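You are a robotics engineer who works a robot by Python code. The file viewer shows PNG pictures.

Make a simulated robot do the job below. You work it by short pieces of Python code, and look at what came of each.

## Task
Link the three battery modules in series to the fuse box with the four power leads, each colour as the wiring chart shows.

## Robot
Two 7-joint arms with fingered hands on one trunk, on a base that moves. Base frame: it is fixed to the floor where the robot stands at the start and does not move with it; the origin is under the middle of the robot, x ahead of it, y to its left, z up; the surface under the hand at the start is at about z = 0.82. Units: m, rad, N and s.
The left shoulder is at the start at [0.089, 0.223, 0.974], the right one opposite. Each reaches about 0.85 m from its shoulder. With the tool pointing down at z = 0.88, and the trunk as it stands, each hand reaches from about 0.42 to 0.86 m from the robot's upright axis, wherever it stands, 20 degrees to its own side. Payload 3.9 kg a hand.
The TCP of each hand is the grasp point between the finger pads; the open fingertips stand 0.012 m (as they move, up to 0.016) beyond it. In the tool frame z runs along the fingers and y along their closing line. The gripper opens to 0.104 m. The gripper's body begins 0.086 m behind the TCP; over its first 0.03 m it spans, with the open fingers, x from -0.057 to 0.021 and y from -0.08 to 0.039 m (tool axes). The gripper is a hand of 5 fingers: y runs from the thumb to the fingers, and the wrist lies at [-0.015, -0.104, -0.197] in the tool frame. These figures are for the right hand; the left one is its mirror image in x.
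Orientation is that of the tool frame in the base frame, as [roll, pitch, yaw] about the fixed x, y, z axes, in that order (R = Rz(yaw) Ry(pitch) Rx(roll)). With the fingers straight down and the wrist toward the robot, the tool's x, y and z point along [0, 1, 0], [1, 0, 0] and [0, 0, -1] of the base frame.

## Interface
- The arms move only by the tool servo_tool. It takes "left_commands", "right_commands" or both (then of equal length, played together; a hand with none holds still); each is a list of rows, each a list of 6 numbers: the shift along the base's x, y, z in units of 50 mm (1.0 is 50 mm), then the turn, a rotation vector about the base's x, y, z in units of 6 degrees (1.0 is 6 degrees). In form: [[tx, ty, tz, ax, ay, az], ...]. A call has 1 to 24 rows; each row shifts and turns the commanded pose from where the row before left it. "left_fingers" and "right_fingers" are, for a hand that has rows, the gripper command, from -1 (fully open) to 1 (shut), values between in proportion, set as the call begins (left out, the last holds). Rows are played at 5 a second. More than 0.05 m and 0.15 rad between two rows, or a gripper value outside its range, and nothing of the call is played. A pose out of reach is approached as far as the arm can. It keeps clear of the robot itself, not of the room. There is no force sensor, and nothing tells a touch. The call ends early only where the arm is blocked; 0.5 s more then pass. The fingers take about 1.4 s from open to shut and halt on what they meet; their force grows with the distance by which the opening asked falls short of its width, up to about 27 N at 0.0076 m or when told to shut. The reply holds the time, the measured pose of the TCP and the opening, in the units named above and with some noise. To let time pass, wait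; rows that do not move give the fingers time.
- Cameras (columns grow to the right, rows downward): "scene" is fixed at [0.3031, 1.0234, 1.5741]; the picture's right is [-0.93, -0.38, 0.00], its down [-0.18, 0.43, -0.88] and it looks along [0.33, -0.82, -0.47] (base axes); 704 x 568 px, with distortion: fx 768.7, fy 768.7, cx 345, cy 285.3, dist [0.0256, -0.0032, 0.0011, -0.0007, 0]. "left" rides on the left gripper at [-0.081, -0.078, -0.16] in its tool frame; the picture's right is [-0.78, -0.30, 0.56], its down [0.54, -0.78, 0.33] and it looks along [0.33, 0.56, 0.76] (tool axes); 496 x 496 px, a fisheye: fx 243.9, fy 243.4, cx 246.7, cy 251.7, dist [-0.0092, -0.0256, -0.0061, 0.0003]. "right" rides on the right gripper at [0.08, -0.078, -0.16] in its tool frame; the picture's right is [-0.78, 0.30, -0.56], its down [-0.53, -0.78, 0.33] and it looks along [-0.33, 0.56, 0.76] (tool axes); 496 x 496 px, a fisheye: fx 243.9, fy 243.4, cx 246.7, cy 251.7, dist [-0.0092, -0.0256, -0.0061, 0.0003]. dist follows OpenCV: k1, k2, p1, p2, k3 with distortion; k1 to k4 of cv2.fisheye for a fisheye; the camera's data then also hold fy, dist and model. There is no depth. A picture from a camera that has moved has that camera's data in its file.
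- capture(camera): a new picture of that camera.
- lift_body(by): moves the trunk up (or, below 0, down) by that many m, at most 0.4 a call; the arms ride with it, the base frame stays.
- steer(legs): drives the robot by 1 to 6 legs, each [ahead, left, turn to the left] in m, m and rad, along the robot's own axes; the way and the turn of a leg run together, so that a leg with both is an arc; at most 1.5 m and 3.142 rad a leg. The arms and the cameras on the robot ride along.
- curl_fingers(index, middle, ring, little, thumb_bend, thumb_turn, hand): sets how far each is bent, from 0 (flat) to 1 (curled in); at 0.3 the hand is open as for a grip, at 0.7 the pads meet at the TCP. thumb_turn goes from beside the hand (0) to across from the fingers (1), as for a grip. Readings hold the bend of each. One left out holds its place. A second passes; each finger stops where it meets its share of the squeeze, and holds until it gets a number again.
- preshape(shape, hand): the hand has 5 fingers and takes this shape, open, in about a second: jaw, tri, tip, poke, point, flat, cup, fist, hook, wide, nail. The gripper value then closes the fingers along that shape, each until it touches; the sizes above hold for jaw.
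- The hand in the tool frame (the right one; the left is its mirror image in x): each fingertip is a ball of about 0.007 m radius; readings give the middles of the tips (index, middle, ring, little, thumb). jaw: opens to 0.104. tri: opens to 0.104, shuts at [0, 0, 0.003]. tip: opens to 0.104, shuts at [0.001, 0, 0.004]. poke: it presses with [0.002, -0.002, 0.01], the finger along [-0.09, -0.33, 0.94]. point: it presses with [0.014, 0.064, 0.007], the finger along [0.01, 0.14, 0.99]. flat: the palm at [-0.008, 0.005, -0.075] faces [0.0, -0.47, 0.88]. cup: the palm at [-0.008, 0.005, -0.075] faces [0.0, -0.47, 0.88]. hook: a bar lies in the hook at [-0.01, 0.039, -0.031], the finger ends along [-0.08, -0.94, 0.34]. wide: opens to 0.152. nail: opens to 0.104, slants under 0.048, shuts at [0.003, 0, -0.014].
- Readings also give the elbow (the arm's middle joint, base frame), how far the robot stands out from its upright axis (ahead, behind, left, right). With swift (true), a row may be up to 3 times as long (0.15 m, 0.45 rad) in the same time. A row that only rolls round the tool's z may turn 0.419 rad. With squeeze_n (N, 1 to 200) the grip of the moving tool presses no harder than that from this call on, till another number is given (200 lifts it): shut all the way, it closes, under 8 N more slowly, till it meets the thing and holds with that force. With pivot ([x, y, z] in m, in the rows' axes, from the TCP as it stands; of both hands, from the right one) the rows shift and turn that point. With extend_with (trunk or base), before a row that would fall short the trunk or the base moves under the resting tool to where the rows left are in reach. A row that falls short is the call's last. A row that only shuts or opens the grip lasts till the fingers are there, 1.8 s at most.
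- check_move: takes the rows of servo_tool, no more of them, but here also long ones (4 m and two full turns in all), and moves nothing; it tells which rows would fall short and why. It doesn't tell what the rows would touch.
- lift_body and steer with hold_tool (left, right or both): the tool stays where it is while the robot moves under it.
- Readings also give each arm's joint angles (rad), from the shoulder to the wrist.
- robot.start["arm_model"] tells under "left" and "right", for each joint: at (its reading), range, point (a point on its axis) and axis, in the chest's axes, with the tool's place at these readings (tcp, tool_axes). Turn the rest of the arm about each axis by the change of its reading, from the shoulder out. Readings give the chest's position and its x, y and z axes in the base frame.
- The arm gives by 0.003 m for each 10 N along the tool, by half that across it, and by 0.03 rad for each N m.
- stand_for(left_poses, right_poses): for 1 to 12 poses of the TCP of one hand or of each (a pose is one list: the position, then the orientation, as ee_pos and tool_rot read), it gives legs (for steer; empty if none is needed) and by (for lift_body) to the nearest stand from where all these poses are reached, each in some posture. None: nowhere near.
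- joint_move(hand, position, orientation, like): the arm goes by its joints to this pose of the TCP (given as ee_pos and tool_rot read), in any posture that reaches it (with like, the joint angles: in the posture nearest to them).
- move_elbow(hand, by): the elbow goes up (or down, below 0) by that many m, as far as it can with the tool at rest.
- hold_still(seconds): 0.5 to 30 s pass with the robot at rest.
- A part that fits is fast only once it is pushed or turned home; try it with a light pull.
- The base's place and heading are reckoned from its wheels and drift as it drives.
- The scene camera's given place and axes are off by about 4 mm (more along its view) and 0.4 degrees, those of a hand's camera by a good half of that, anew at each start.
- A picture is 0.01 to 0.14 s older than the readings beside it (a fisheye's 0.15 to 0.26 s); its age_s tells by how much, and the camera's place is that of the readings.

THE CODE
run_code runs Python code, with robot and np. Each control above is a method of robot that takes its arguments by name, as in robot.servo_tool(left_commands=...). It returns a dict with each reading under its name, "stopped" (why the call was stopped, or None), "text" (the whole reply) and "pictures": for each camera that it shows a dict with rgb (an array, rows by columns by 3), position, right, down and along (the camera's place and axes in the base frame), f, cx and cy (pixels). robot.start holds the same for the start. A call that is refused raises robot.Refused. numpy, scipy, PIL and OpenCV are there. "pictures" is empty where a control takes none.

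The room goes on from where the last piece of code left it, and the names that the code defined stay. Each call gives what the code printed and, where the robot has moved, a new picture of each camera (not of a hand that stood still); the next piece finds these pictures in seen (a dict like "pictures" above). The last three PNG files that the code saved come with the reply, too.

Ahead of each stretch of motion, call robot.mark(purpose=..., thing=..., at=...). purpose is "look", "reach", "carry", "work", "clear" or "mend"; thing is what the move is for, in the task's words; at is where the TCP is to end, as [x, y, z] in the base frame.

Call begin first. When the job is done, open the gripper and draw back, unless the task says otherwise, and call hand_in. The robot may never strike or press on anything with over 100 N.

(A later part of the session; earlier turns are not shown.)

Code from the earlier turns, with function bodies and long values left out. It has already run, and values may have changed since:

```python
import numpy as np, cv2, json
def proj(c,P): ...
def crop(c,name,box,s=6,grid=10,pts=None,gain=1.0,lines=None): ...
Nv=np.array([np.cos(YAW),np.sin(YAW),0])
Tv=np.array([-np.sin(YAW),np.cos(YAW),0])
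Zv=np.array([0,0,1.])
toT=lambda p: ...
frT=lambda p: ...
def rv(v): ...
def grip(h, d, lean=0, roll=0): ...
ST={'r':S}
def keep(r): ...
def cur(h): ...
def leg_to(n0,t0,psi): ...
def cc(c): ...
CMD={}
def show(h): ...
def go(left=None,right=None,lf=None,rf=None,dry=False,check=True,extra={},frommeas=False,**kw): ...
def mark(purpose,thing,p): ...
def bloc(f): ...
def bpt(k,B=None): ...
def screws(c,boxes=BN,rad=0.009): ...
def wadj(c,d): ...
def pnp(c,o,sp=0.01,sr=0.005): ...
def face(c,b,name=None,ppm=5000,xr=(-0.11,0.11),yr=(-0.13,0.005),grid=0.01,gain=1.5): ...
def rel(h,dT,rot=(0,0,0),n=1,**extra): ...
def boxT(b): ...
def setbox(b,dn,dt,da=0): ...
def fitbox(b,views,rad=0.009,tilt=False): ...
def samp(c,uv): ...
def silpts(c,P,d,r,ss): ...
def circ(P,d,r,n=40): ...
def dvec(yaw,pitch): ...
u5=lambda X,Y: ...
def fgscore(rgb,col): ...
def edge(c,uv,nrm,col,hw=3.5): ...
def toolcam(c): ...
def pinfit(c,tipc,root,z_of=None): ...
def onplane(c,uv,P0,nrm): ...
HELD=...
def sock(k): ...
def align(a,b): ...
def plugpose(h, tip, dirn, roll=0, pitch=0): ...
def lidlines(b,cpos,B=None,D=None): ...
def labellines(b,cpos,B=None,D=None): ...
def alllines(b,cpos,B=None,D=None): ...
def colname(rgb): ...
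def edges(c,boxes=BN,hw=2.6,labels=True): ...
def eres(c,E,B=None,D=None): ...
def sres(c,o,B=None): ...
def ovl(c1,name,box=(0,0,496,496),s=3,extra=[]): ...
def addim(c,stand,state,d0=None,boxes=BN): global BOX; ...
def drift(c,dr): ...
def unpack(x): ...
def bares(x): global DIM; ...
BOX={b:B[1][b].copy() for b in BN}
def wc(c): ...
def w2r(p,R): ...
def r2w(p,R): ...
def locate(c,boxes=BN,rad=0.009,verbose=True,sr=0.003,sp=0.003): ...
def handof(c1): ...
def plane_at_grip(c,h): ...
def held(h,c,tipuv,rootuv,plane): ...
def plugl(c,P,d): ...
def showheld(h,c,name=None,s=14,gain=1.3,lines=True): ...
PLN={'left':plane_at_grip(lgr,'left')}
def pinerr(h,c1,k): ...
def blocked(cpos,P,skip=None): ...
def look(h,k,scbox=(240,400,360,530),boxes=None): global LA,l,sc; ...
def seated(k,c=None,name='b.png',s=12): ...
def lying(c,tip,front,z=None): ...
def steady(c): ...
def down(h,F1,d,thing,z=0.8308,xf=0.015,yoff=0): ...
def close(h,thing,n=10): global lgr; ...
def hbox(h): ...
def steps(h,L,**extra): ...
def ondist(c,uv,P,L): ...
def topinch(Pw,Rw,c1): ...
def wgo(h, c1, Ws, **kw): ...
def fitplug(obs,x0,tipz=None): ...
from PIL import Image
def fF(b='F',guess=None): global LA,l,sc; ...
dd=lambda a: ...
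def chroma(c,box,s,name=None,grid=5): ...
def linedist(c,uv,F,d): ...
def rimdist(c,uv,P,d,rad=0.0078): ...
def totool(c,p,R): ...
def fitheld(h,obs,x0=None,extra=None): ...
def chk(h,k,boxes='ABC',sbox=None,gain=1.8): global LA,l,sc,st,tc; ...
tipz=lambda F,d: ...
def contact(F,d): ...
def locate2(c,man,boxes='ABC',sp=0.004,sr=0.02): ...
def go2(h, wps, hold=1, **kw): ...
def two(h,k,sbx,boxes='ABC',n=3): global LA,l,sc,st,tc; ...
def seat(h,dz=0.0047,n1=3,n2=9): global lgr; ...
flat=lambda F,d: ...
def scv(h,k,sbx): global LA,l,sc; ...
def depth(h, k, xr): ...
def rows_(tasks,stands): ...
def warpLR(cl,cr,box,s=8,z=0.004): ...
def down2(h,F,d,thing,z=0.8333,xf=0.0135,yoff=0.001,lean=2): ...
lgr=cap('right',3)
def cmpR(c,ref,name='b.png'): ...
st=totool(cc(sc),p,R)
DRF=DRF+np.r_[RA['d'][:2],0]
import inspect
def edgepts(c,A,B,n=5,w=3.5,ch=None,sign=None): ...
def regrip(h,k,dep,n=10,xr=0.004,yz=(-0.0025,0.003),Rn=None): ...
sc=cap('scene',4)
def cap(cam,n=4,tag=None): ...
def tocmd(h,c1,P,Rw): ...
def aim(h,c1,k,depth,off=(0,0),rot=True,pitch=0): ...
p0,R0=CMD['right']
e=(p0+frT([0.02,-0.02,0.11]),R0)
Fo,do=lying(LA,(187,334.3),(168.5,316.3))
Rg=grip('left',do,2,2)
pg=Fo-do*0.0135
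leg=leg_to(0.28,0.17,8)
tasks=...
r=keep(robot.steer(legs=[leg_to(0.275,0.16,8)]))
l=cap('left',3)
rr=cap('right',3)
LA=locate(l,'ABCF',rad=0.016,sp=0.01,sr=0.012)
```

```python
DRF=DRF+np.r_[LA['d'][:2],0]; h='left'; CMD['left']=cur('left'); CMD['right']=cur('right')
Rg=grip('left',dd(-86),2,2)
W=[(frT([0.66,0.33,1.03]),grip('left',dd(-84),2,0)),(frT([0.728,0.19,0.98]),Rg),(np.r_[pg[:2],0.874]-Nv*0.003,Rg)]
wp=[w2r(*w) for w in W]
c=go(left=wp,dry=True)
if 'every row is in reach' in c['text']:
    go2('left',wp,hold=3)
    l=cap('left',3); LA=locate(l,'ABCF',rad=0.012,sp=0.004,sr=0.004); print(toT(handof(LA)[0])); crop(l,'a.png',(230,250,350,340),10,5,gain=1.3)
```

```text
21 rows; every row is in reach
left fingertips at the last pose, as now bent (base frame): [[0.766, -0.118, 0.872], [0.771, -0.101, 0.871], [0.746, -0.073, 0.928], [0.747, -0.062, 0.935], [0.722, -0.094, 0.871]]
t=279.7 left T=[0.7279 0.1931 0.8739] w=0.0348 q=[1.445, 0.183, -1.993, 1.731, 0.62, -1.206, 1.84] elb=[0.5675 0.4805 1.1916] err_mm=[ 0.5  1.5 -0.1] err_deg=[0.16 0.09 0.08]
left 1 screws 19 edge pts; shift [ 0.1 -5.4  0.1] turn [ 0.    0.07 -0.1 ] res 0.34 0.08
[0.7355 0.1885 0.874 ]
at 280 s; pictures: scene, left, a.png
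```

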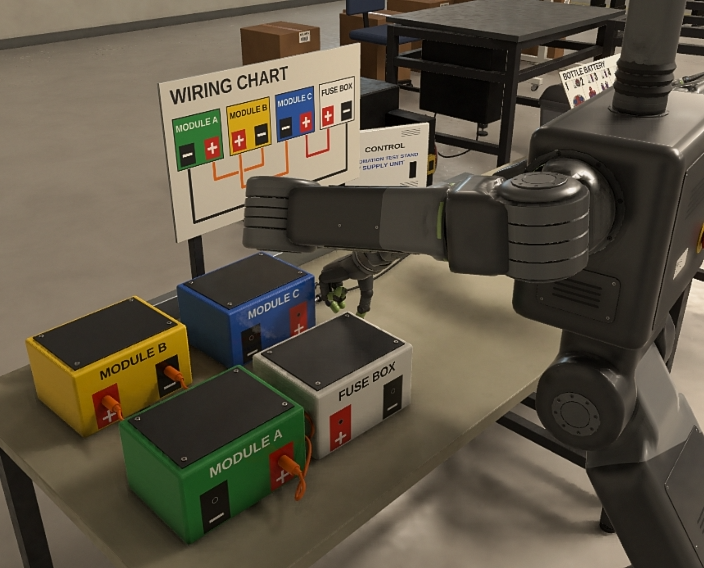

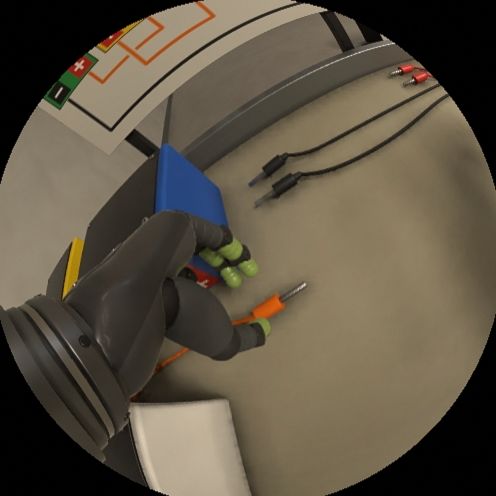

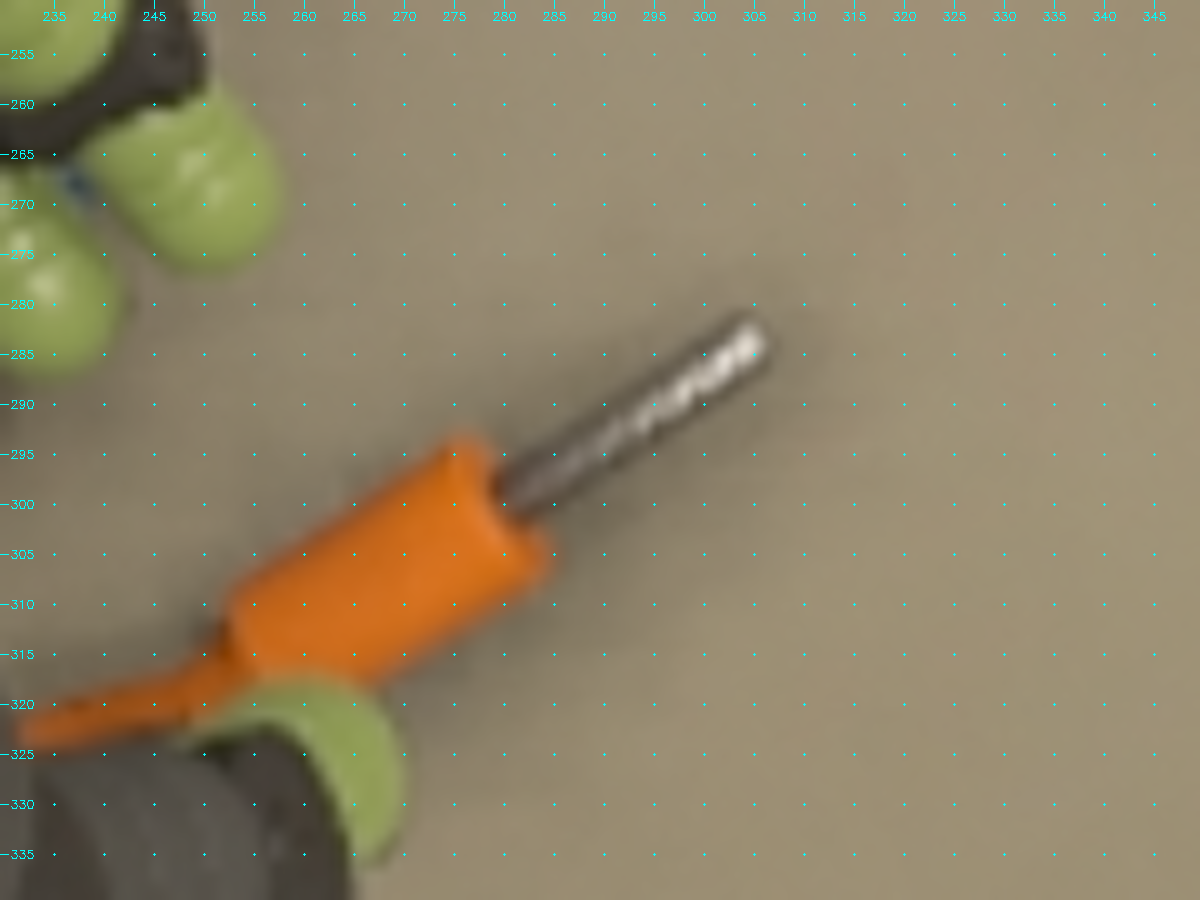

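```python
F_,d_=lying(steady(l),(306,283.3),(280.5,299.3)); print(np.degrees(np.arctan2(toT(d_)[1],toT(d_)[0])))
l=down2('left',F_,rv(-Zv*np.radians(1.5))@d_,'loose orange plug for C-',z=0.8333,yoff=0.0)
```

```text
lying: front [0.7331 0.1837 0.8294] dir [ 0.1249 -0.9922  0.    ] len 0.0287
-82.82268982985313
t=281.3 left T=[0.7316 0.1993 0.8347] w=0.0348 q=[1.367, 0.166, -2.032, 1.642, 0.552, -1.164, 1.873] elb=[0.5619 0.4732 1.1705] err_mm=[-0.1  2.   1.4] err_deg=[ 0.33  0.11 -0.13]
z [0.7319 0.1994 0.8344]
at 281 s; pictures: scene, left, a.png
```

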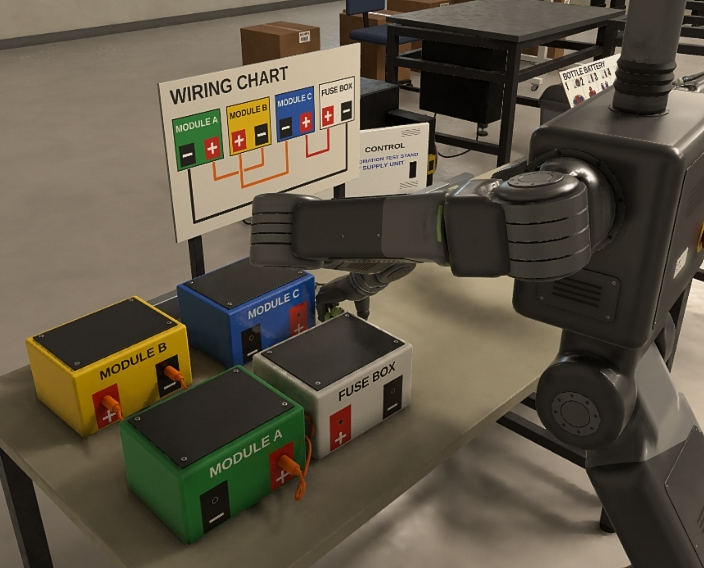

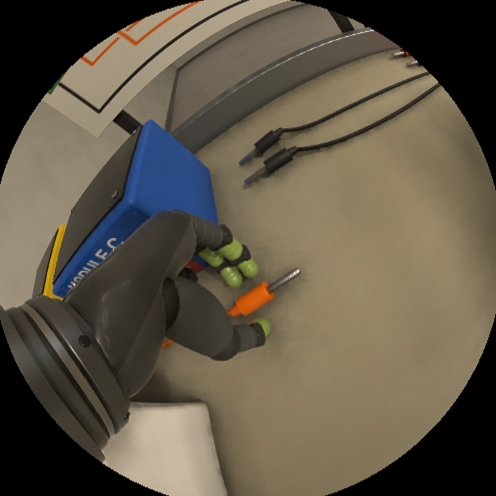

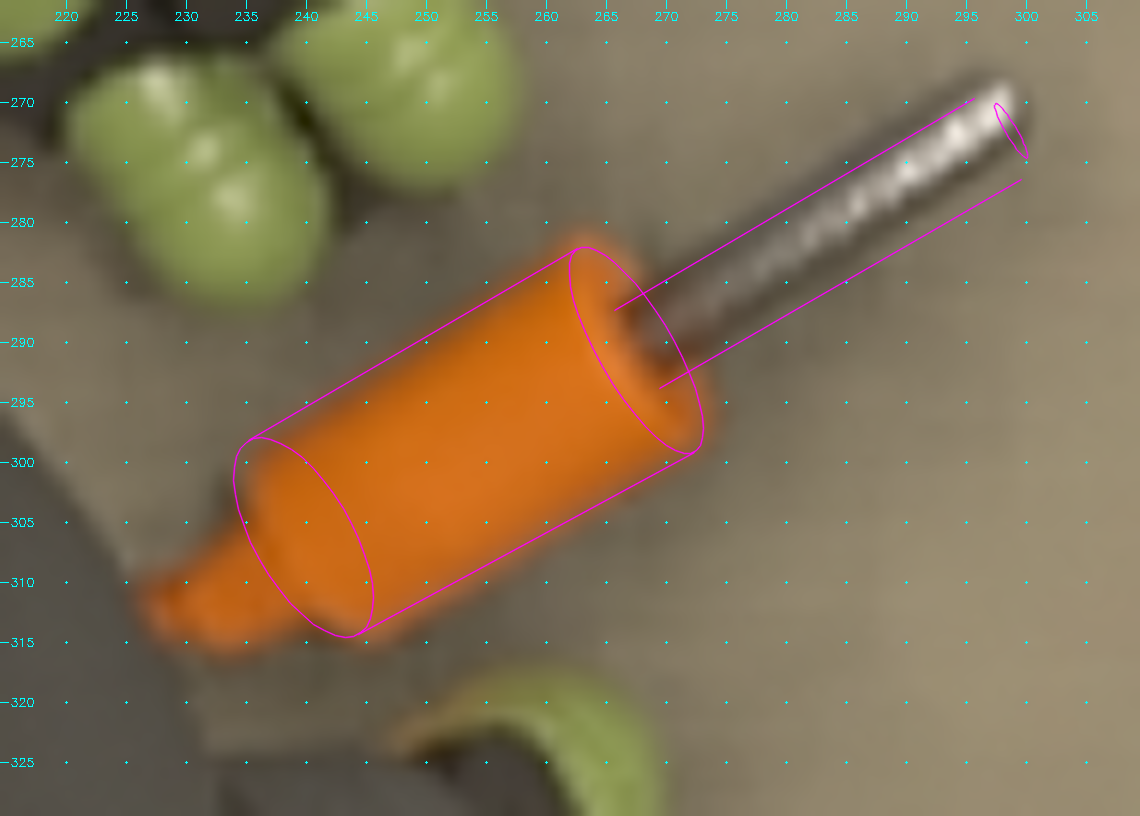

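```python
Rc=CMD['left'][1]
steps('left',[Rc[:,1]*0.002-Zv*0.0014],left_fingers=0.5)
seat('left',dz=0.0012)
crop(lgr,'a.png',(215,262,310,330),12,5,gain=1.3);
```

```text
t=282.0 left T=[0.7335 0.1995 0.8323] w=0.0279 q=[1.363, 0.164, -2.032, 1.632, 0.552, -1.157, 1.868] elb=[0.5636 0.4754 1.1654] err_mm=[-0.3  2.   0.3] err_deg=[ 0.21  0.1  -0.24]
closed 283.2 0.0118 [[-0.0095, 0.0109, 0.0038], [0.0071, 0.0122, 0.0041], [0.0006, -0.0153, 0.0027]]
t=283.9 left T=[0.7334 0.1994 0.8325] w=0.0113 q=[1.363, 0.164, -2.03, 1.632, 0.55, -1.159, 1.868] elb=[0.5636 0.4754 1.1654] err_mm=[-0.3  2.   1.7] err_deg=[ 0.27  0.16 -0.07]
pressed [[-0.0095, 0.0109, 0.0038], [0.0071, 0.0122, 0.0041], [0.0006, -0.0153, 0.0027]]
t=284.7 left T=[0.733  0.1994 0.8324] w=0.0101 q=[1.363, 0.162, -2.03, 1.632, 0.552, -1.159, 1.868] elb=[0.5636 0.4754 1.1654] err_mm=[-0.8  1.9  1.6] err_deg=[ 0.27  0.16 -0.07]
tight [[-0.0095, 0.0109, 0.0038], [0.0089, 0.0116, 0.0036], [-0.0001, -0.0151, 0.0033]]
at 285 s; pictures: scene, left, a.png
```

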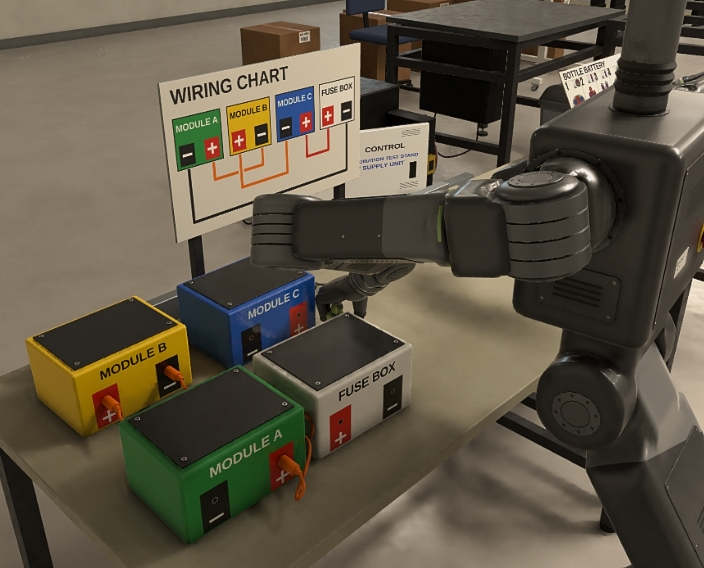

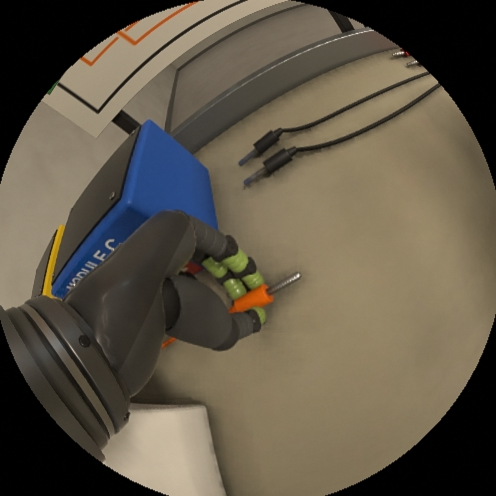

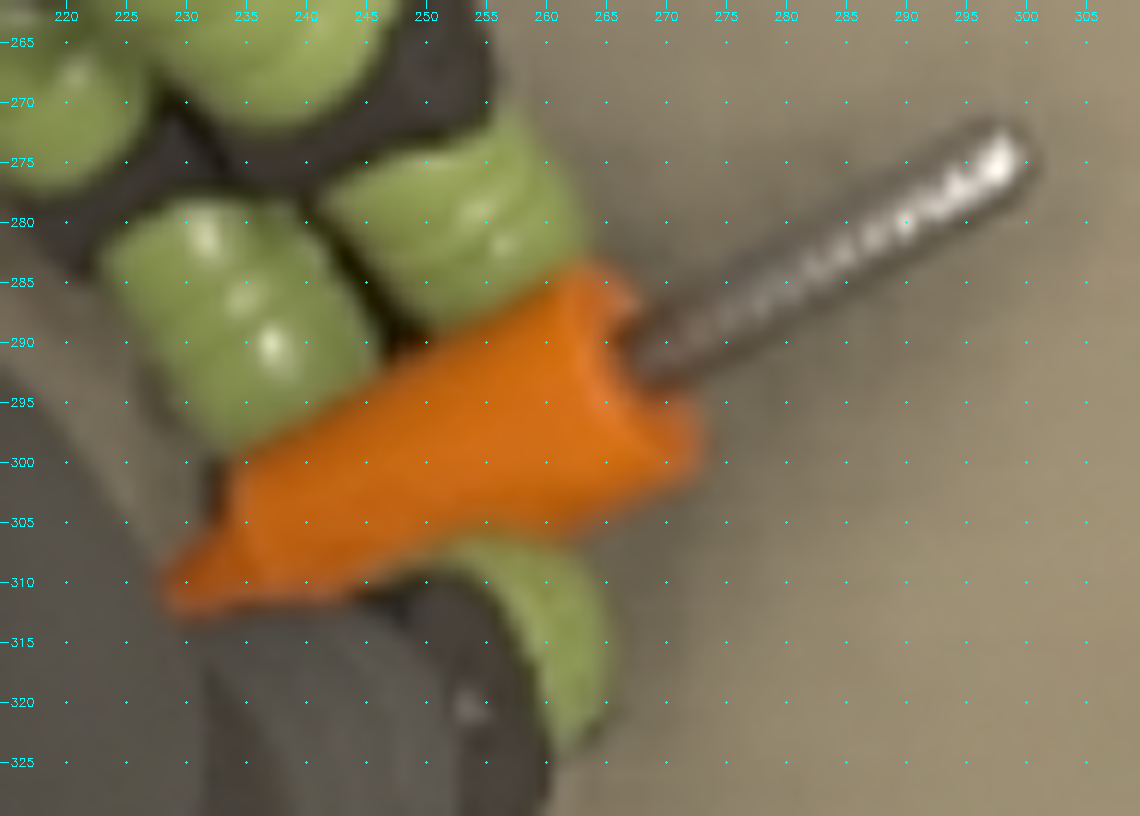

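```python
tc=toolcam(lgr); pl=PLN['left']; ft=np.array(ST['r']['left_fingertips'])[[0,1,4]]
up=edgepts(lgr,(272,286),(294,273.6),4,w=2.5,sign=-1); lo=edgepts(lgr,(276,291.5),(297,280),4,w=2.5,sign=1); print(up,lo)
obs=[(tc,'tip',(299.8,274.2),0.5),(tc,'root',(267,292.2),0.5)]
Ha=fitheld('left',obs,x0=np.array([-0.0135,-0.002,0.003,0,0.03]),extra=lambda F,d:flat(F,d)+contact(F,d))
Hb=fitheld('left',obs+[(tc,'pin',u,0.5) for u in np.r_[up,lo]]+[(tc,'body',(265,305.3),0.6),(tc,'body',(240,295.5),0.6),(tc,'body',(255,287),0.6)],x0=np.array([-0.0135,-0.002,0.003,0,0.03]),extra=lambda F,d:flat(F,d)+contact(F,d))
HELD['left']=Hb
crop(lgr,'a.png',(215,262,310,330),12,5,gain=1.3,lines=plugl(tc,Hb['F'],Hb['d']))
s_,ax=sock('C_L'); P,R=plugpose('left',s_-ax*0.008,ax,0,0); print(toT(P),toT(R[:,0]),toT(R[:,2]))
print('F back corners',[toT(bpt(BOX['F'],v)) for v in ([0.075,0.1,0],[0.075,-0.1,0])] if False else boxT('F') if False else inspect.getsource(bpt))
```

```text
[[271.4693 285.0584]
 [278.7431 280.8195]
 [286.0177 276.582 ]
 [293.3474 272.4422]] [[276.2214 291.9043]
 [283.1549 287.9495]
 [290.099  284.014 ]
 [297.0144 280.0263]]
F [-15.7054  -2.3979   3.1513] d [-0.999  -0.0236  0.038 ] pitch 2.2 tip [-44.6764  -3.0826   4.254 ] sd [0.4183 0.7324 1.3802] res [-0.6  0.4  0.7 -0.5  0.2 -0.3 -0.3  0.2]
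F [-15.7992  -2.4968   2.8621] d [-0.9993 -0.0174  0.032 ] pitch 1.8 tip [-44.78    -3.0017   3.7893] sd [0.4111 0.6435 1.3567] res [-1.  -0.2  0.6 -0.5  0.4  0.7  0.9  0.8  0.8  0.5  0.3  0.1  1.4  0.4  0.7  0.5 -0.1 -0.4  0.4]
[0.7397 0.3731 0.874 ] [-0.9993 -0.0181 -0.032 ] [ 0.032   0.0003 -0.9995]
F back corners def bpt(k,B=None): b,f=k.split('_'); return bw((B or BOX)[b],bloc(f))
at 285 s; pictures: a.png
```

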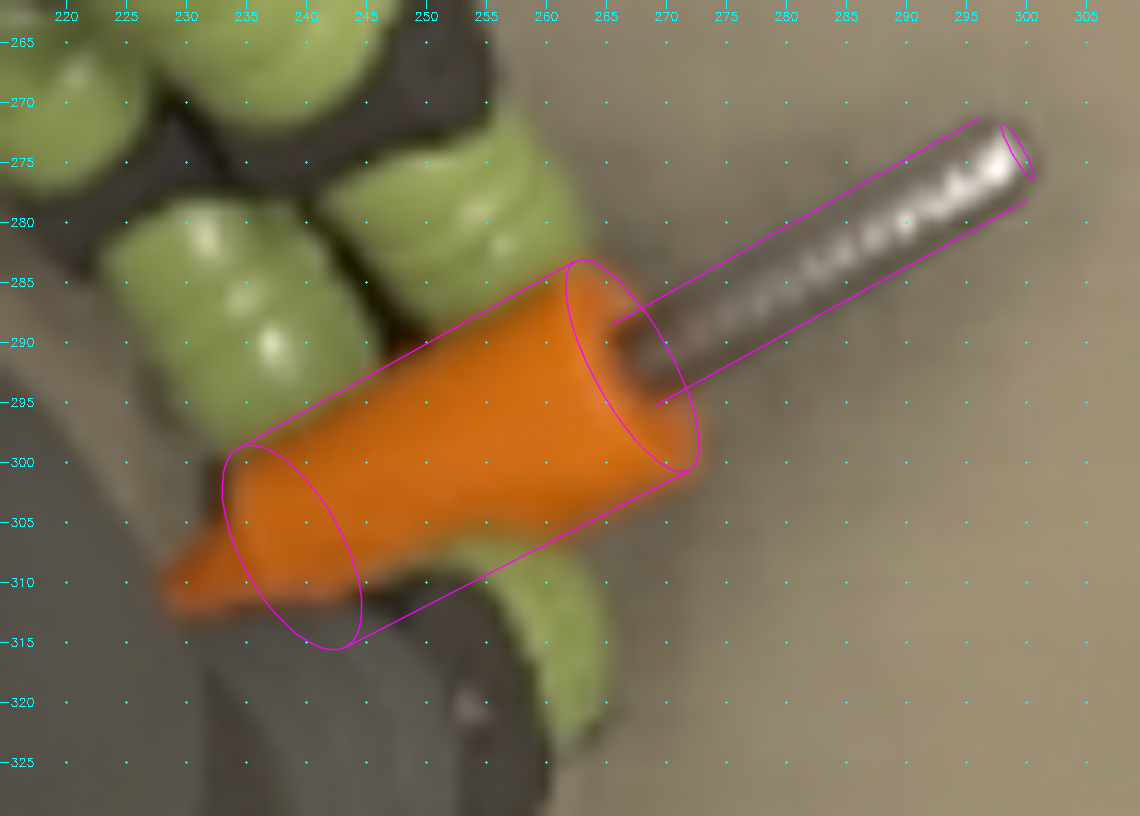

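```python
p0,R0=CMD['left']; P,R=plugpose('left',s_-ax*0.011,ax,0,0)
W=[(frT([0.735,0.172,0.885]),grip('left',dd(-60),2,0)),(frT([0.734,0.175,0.885]),grip('left',dd(-15),2,0)),(frT([0.7365,0.22,0.88]),R),(P-Tv*0.012+Zv*0.002,R)]
wp=[(p0+Zv*0.03-Tv*0.005,R0)]+[w2r(*w) for w in W]
c=go(left=wp,dry=True,v=0.016)
if 'every row is in reach' in c['text']:
    mark('carry','orange lead plug to C-',wp[-1][0]); go(left=wp,v=0.016); steps('left',[Zv*0]*2)
    u=proj(cc(sc),s_); sbxC=(u[0]-15,u[1]-22,u[0]+42,u[1]+18); two('left','C_L',sbxC,'ABCF')
```

```text
27 rows; every row is in reach
left fingertips at the last pose, as now bent (base frame): [[0.824, 0.061, 0.873], [0.807, 0.068, 0.872], [0.784, 0.059, 0.94], [0.773, 0.063, 0.944], [0.806, 0.04, 0.874]]
t=291.1 left T=[0.7287 0.3623 0.8769] w=0.0086 q=[1.25, 0.278, -1.644, 1.435, 0.937, -1.922, 2.623] elb=[0.5443 0.505  1.1418] err_mm=[0.9 1.9 0.9] err_deg=[-0.07 -0.12  0.18]
t=291.7 left T=[0.7285 0.3621 0.8773] w=0.0086 q=[1.25, 0.278, -1.644, 1.435, 0.937, -1.923, 2.623] elb=[0.5443 0.505  1.1418] err_mm=[0.7 1.7 1.3] err_deg=[-0.07 -0.12  0.18]
[[-0.0095, 0.0109, 0.0038], [0.0089, 0.0116, 0.0036], [0.025, -0.0048, -0.065], [0.0366, -0.0061, -0.0692], [-0.0007, -0.0157, 0.003]]
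left 6 screws 79 edge pts; shift [-1.1 -3.6  0.7] turn [-0.18 -0.03 -0.05] res 0.54 0.16
pin end vs socket (in, left, up) mm [-11.4 -13.4   4.5] yaw -0.0 pitch up 0.1
at 292 s; pictures: scene, left, a.png, b.png
```

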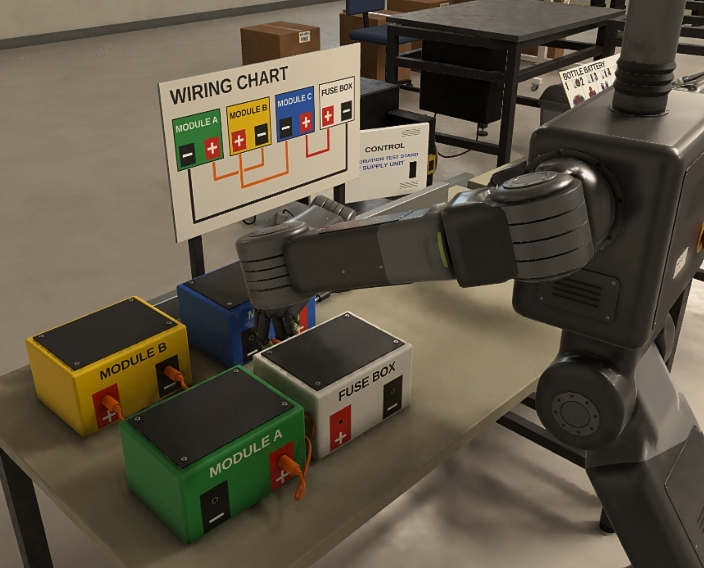

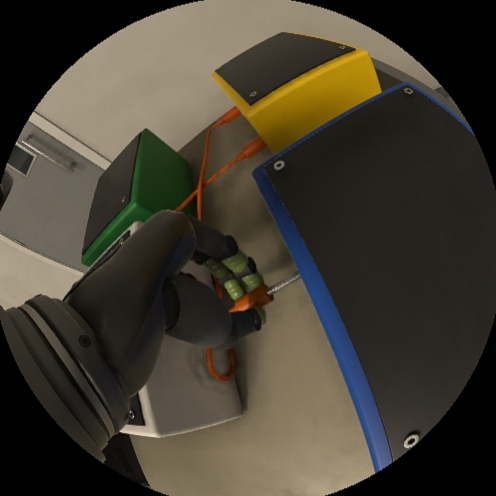

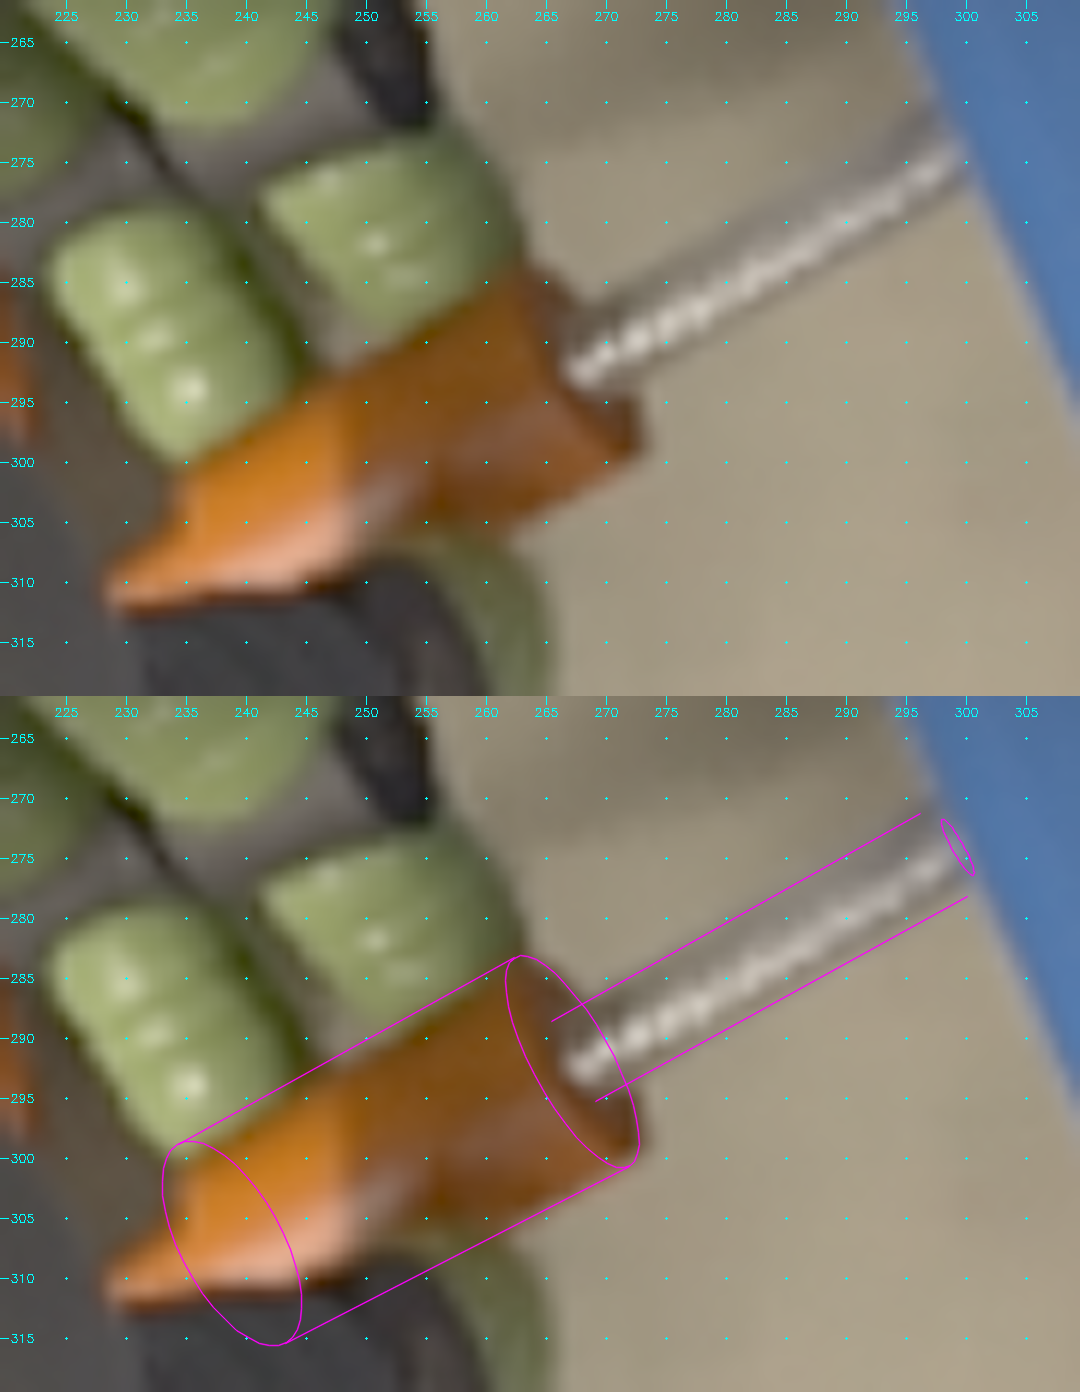

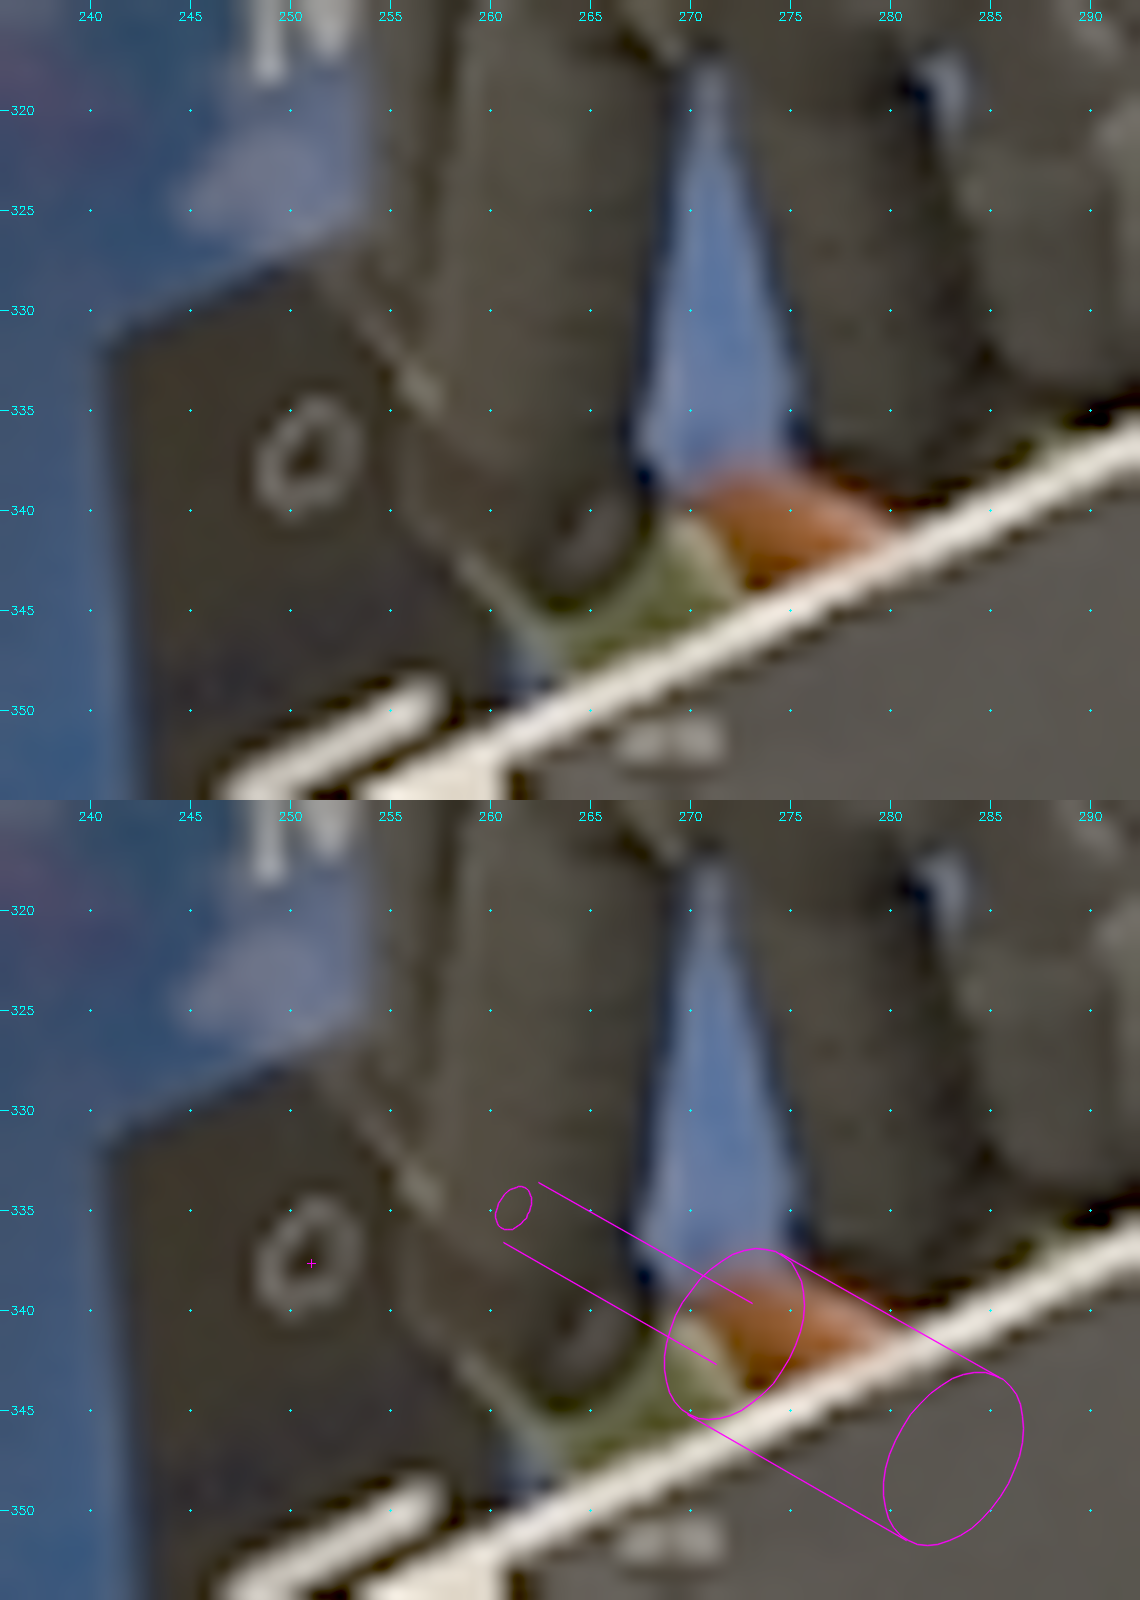

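```python
s8=cap('scene',12); c8=cc(s8); H=HELD['left']; p,R=handof(LA)
bx=(244,328,286,352)
Image.fromarray(np.vstack([crop(s8,None,bx,32,2,gain=1.6),crop(s8['rgb'].mean(2,keepdims=True).repeat(3,2),None,bx,32,2,gain=1.6,lines=plugl(st,H['F'],H['d'])+[proj(c8,circ(s_,ax,0.0043))])])).save('b.png')
g=s8['rgb'].astype(float)
print(np.round(g[335:343,271:279,2]).astype(int)); print(np.round(g[335:343,271:279].mean(2)).astype(int))
u=proj(c8,s_); print(u); y,x=np.mgrid[332:343,245:257]; w=g[332:343,245:257].mean(2); w=np.maximum(w-np.median(w)-3,0)*(np.hypot(x-u[0],y-u[1])<4.2); print((w*x).sum()/w.sum(),(w*y).sum()/w.sum())
```

```text
[[107 108 106  96  51  23  18  16]
 [ 97 101 102  90  34  13  20  20]
 [ 85  90  89  82  38   9   5   4]
 [ 68  65  63  65  43  11   1   3]
 [ 42  31  28  38  43  32  16   1]
 [ 16  14  15  18  23  32  51  50]
 [ 34   5   8   9  15  20  32  46]
 [ 61  10   3   3   8  12  16  43]]
[[74 74 74 70 36 20 21 20]
 [65 71 74 67 21 10 23 23]
 [60 70 72 68 31  8  8  8]
 [58 63 66 68 47 18  9  9]
 [50 47 49 59 64 52 35 15]
 [36 40 45 49 55 66 82 76]
 [58 33 39 43 51 58 71 81]
 [85 37 31 32 40 47 52 77]]
[251.0739 337.6534]
250.76614018188442 337.49187240517375
at 292 s; pictures: b.png
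```

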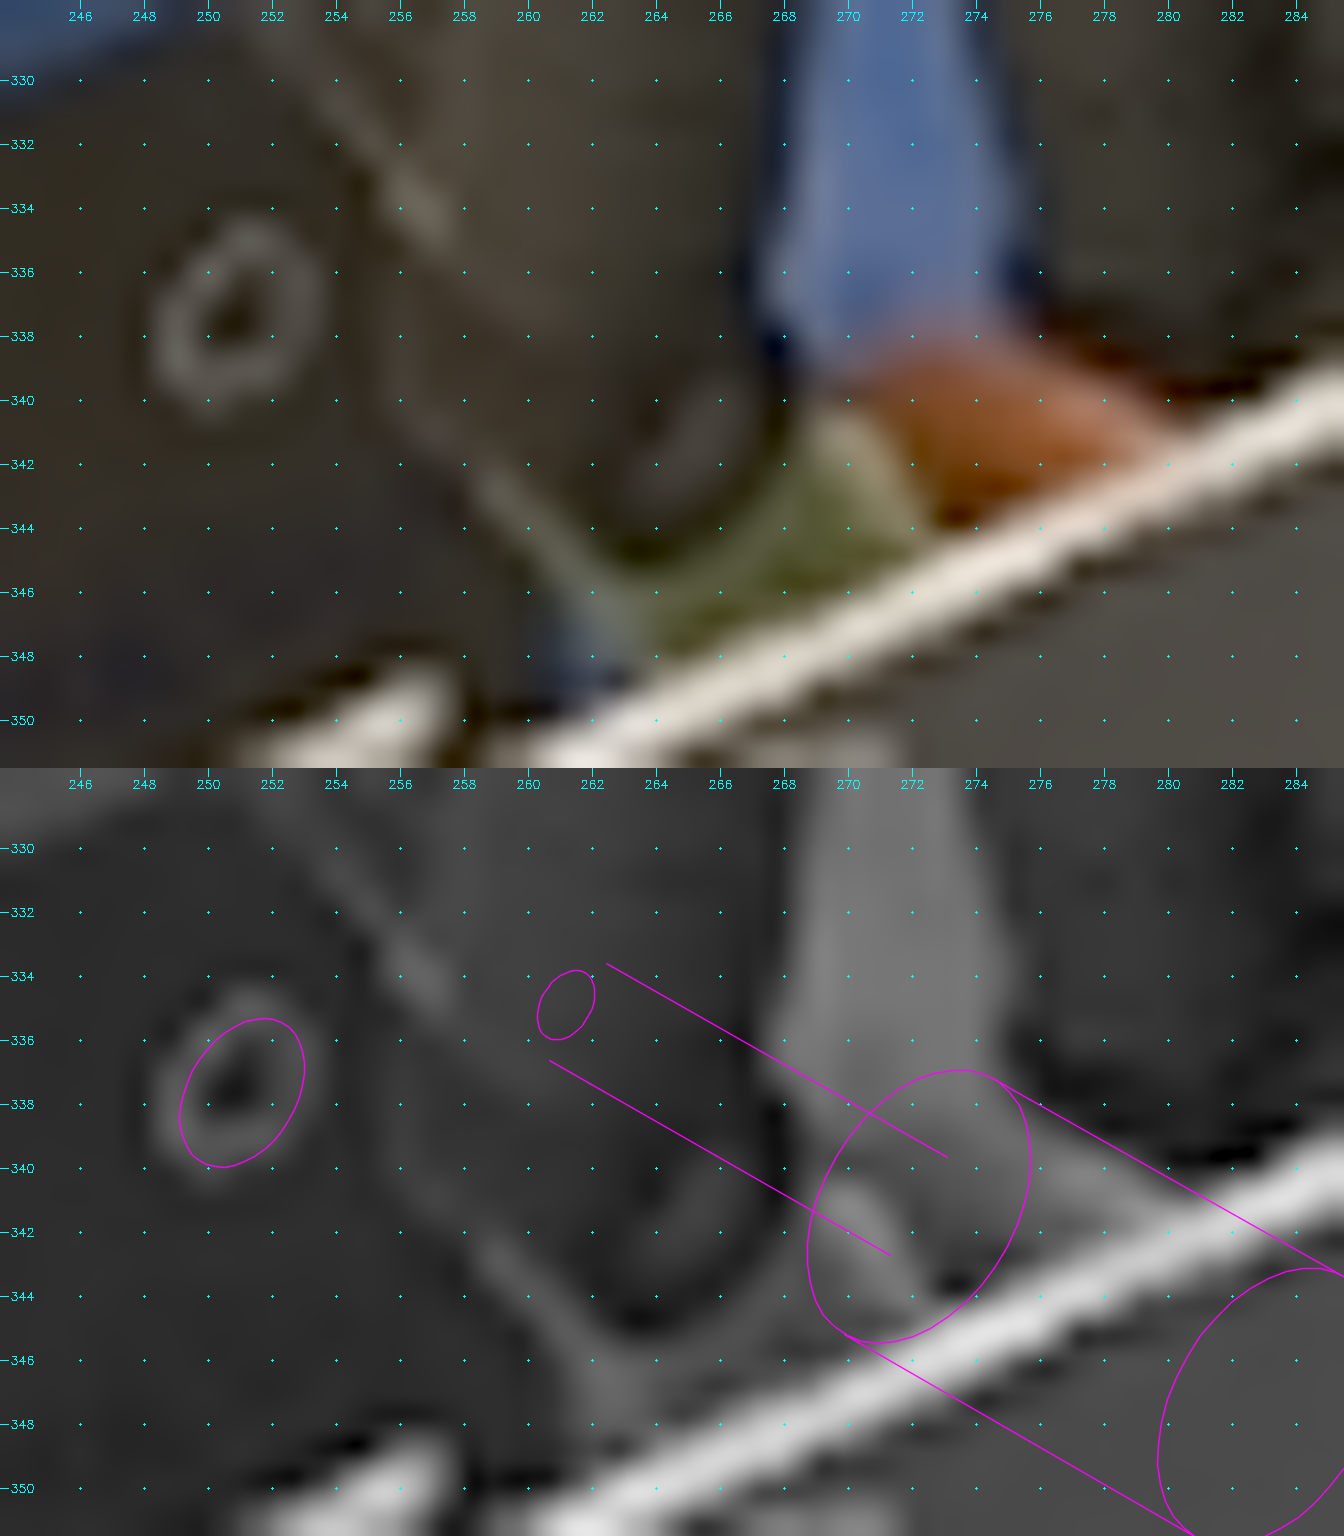

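```python
h='left'; P,Rw=aim(h,LA,'C_L',-0.003,off=(-0.0003,0.0009),rot=False); p0,R0=CMD[h]
go2(h,[(P-ax*0.005,Rw),(P,Rw)],hold=3,v=0.006,blend=0.003)
two('left','C_L',None,'ABCF',n=5); s8=cap('scene',10)
bx=(240,328,282,352); H=HELD[h]
Image.fromarray(np.vstack([crop(s8,None,bx,32,2,gain=1.8),crop(s8,None,bx,32,2,gain=1.8,lines=plugl(st,H['F'],H['d'])+[proj(c8,circ(s_,ax,0.0043))])])).save('b.png')
```

```text
t=294.1 left T=[0.7367 0.3763 0.8745] w=0.0087 q=[1.25, 0.293, -1.644, 1.407, 0.925, -1.895, 2.587] elb=[0.5421 0.5083 1.1408] err_mm=[0.5 2.8 2.1] err_deg=[-0.07 -0.12  0.18]
[[-0.0095, 0.0109, 0.0038], [0.0089, 0.0116, 0.0036], [0.025, -0.0048, -0.065], [0.0366, -0.0061, -0.0692], [0.0002, -0.0144, 0.003]]
left 5 screws 78 edge pts; shift [-1.2 -3.6  0.3] turn [-0.22  0.   -0.04] res 0.48 0.19
pin end vs socket (in, left, up) mm [-3.4 -0.6  0.9] yaw -0.0 pitch up 0.1
at 294 s; pictures: scene, left, a.png, b.png
```

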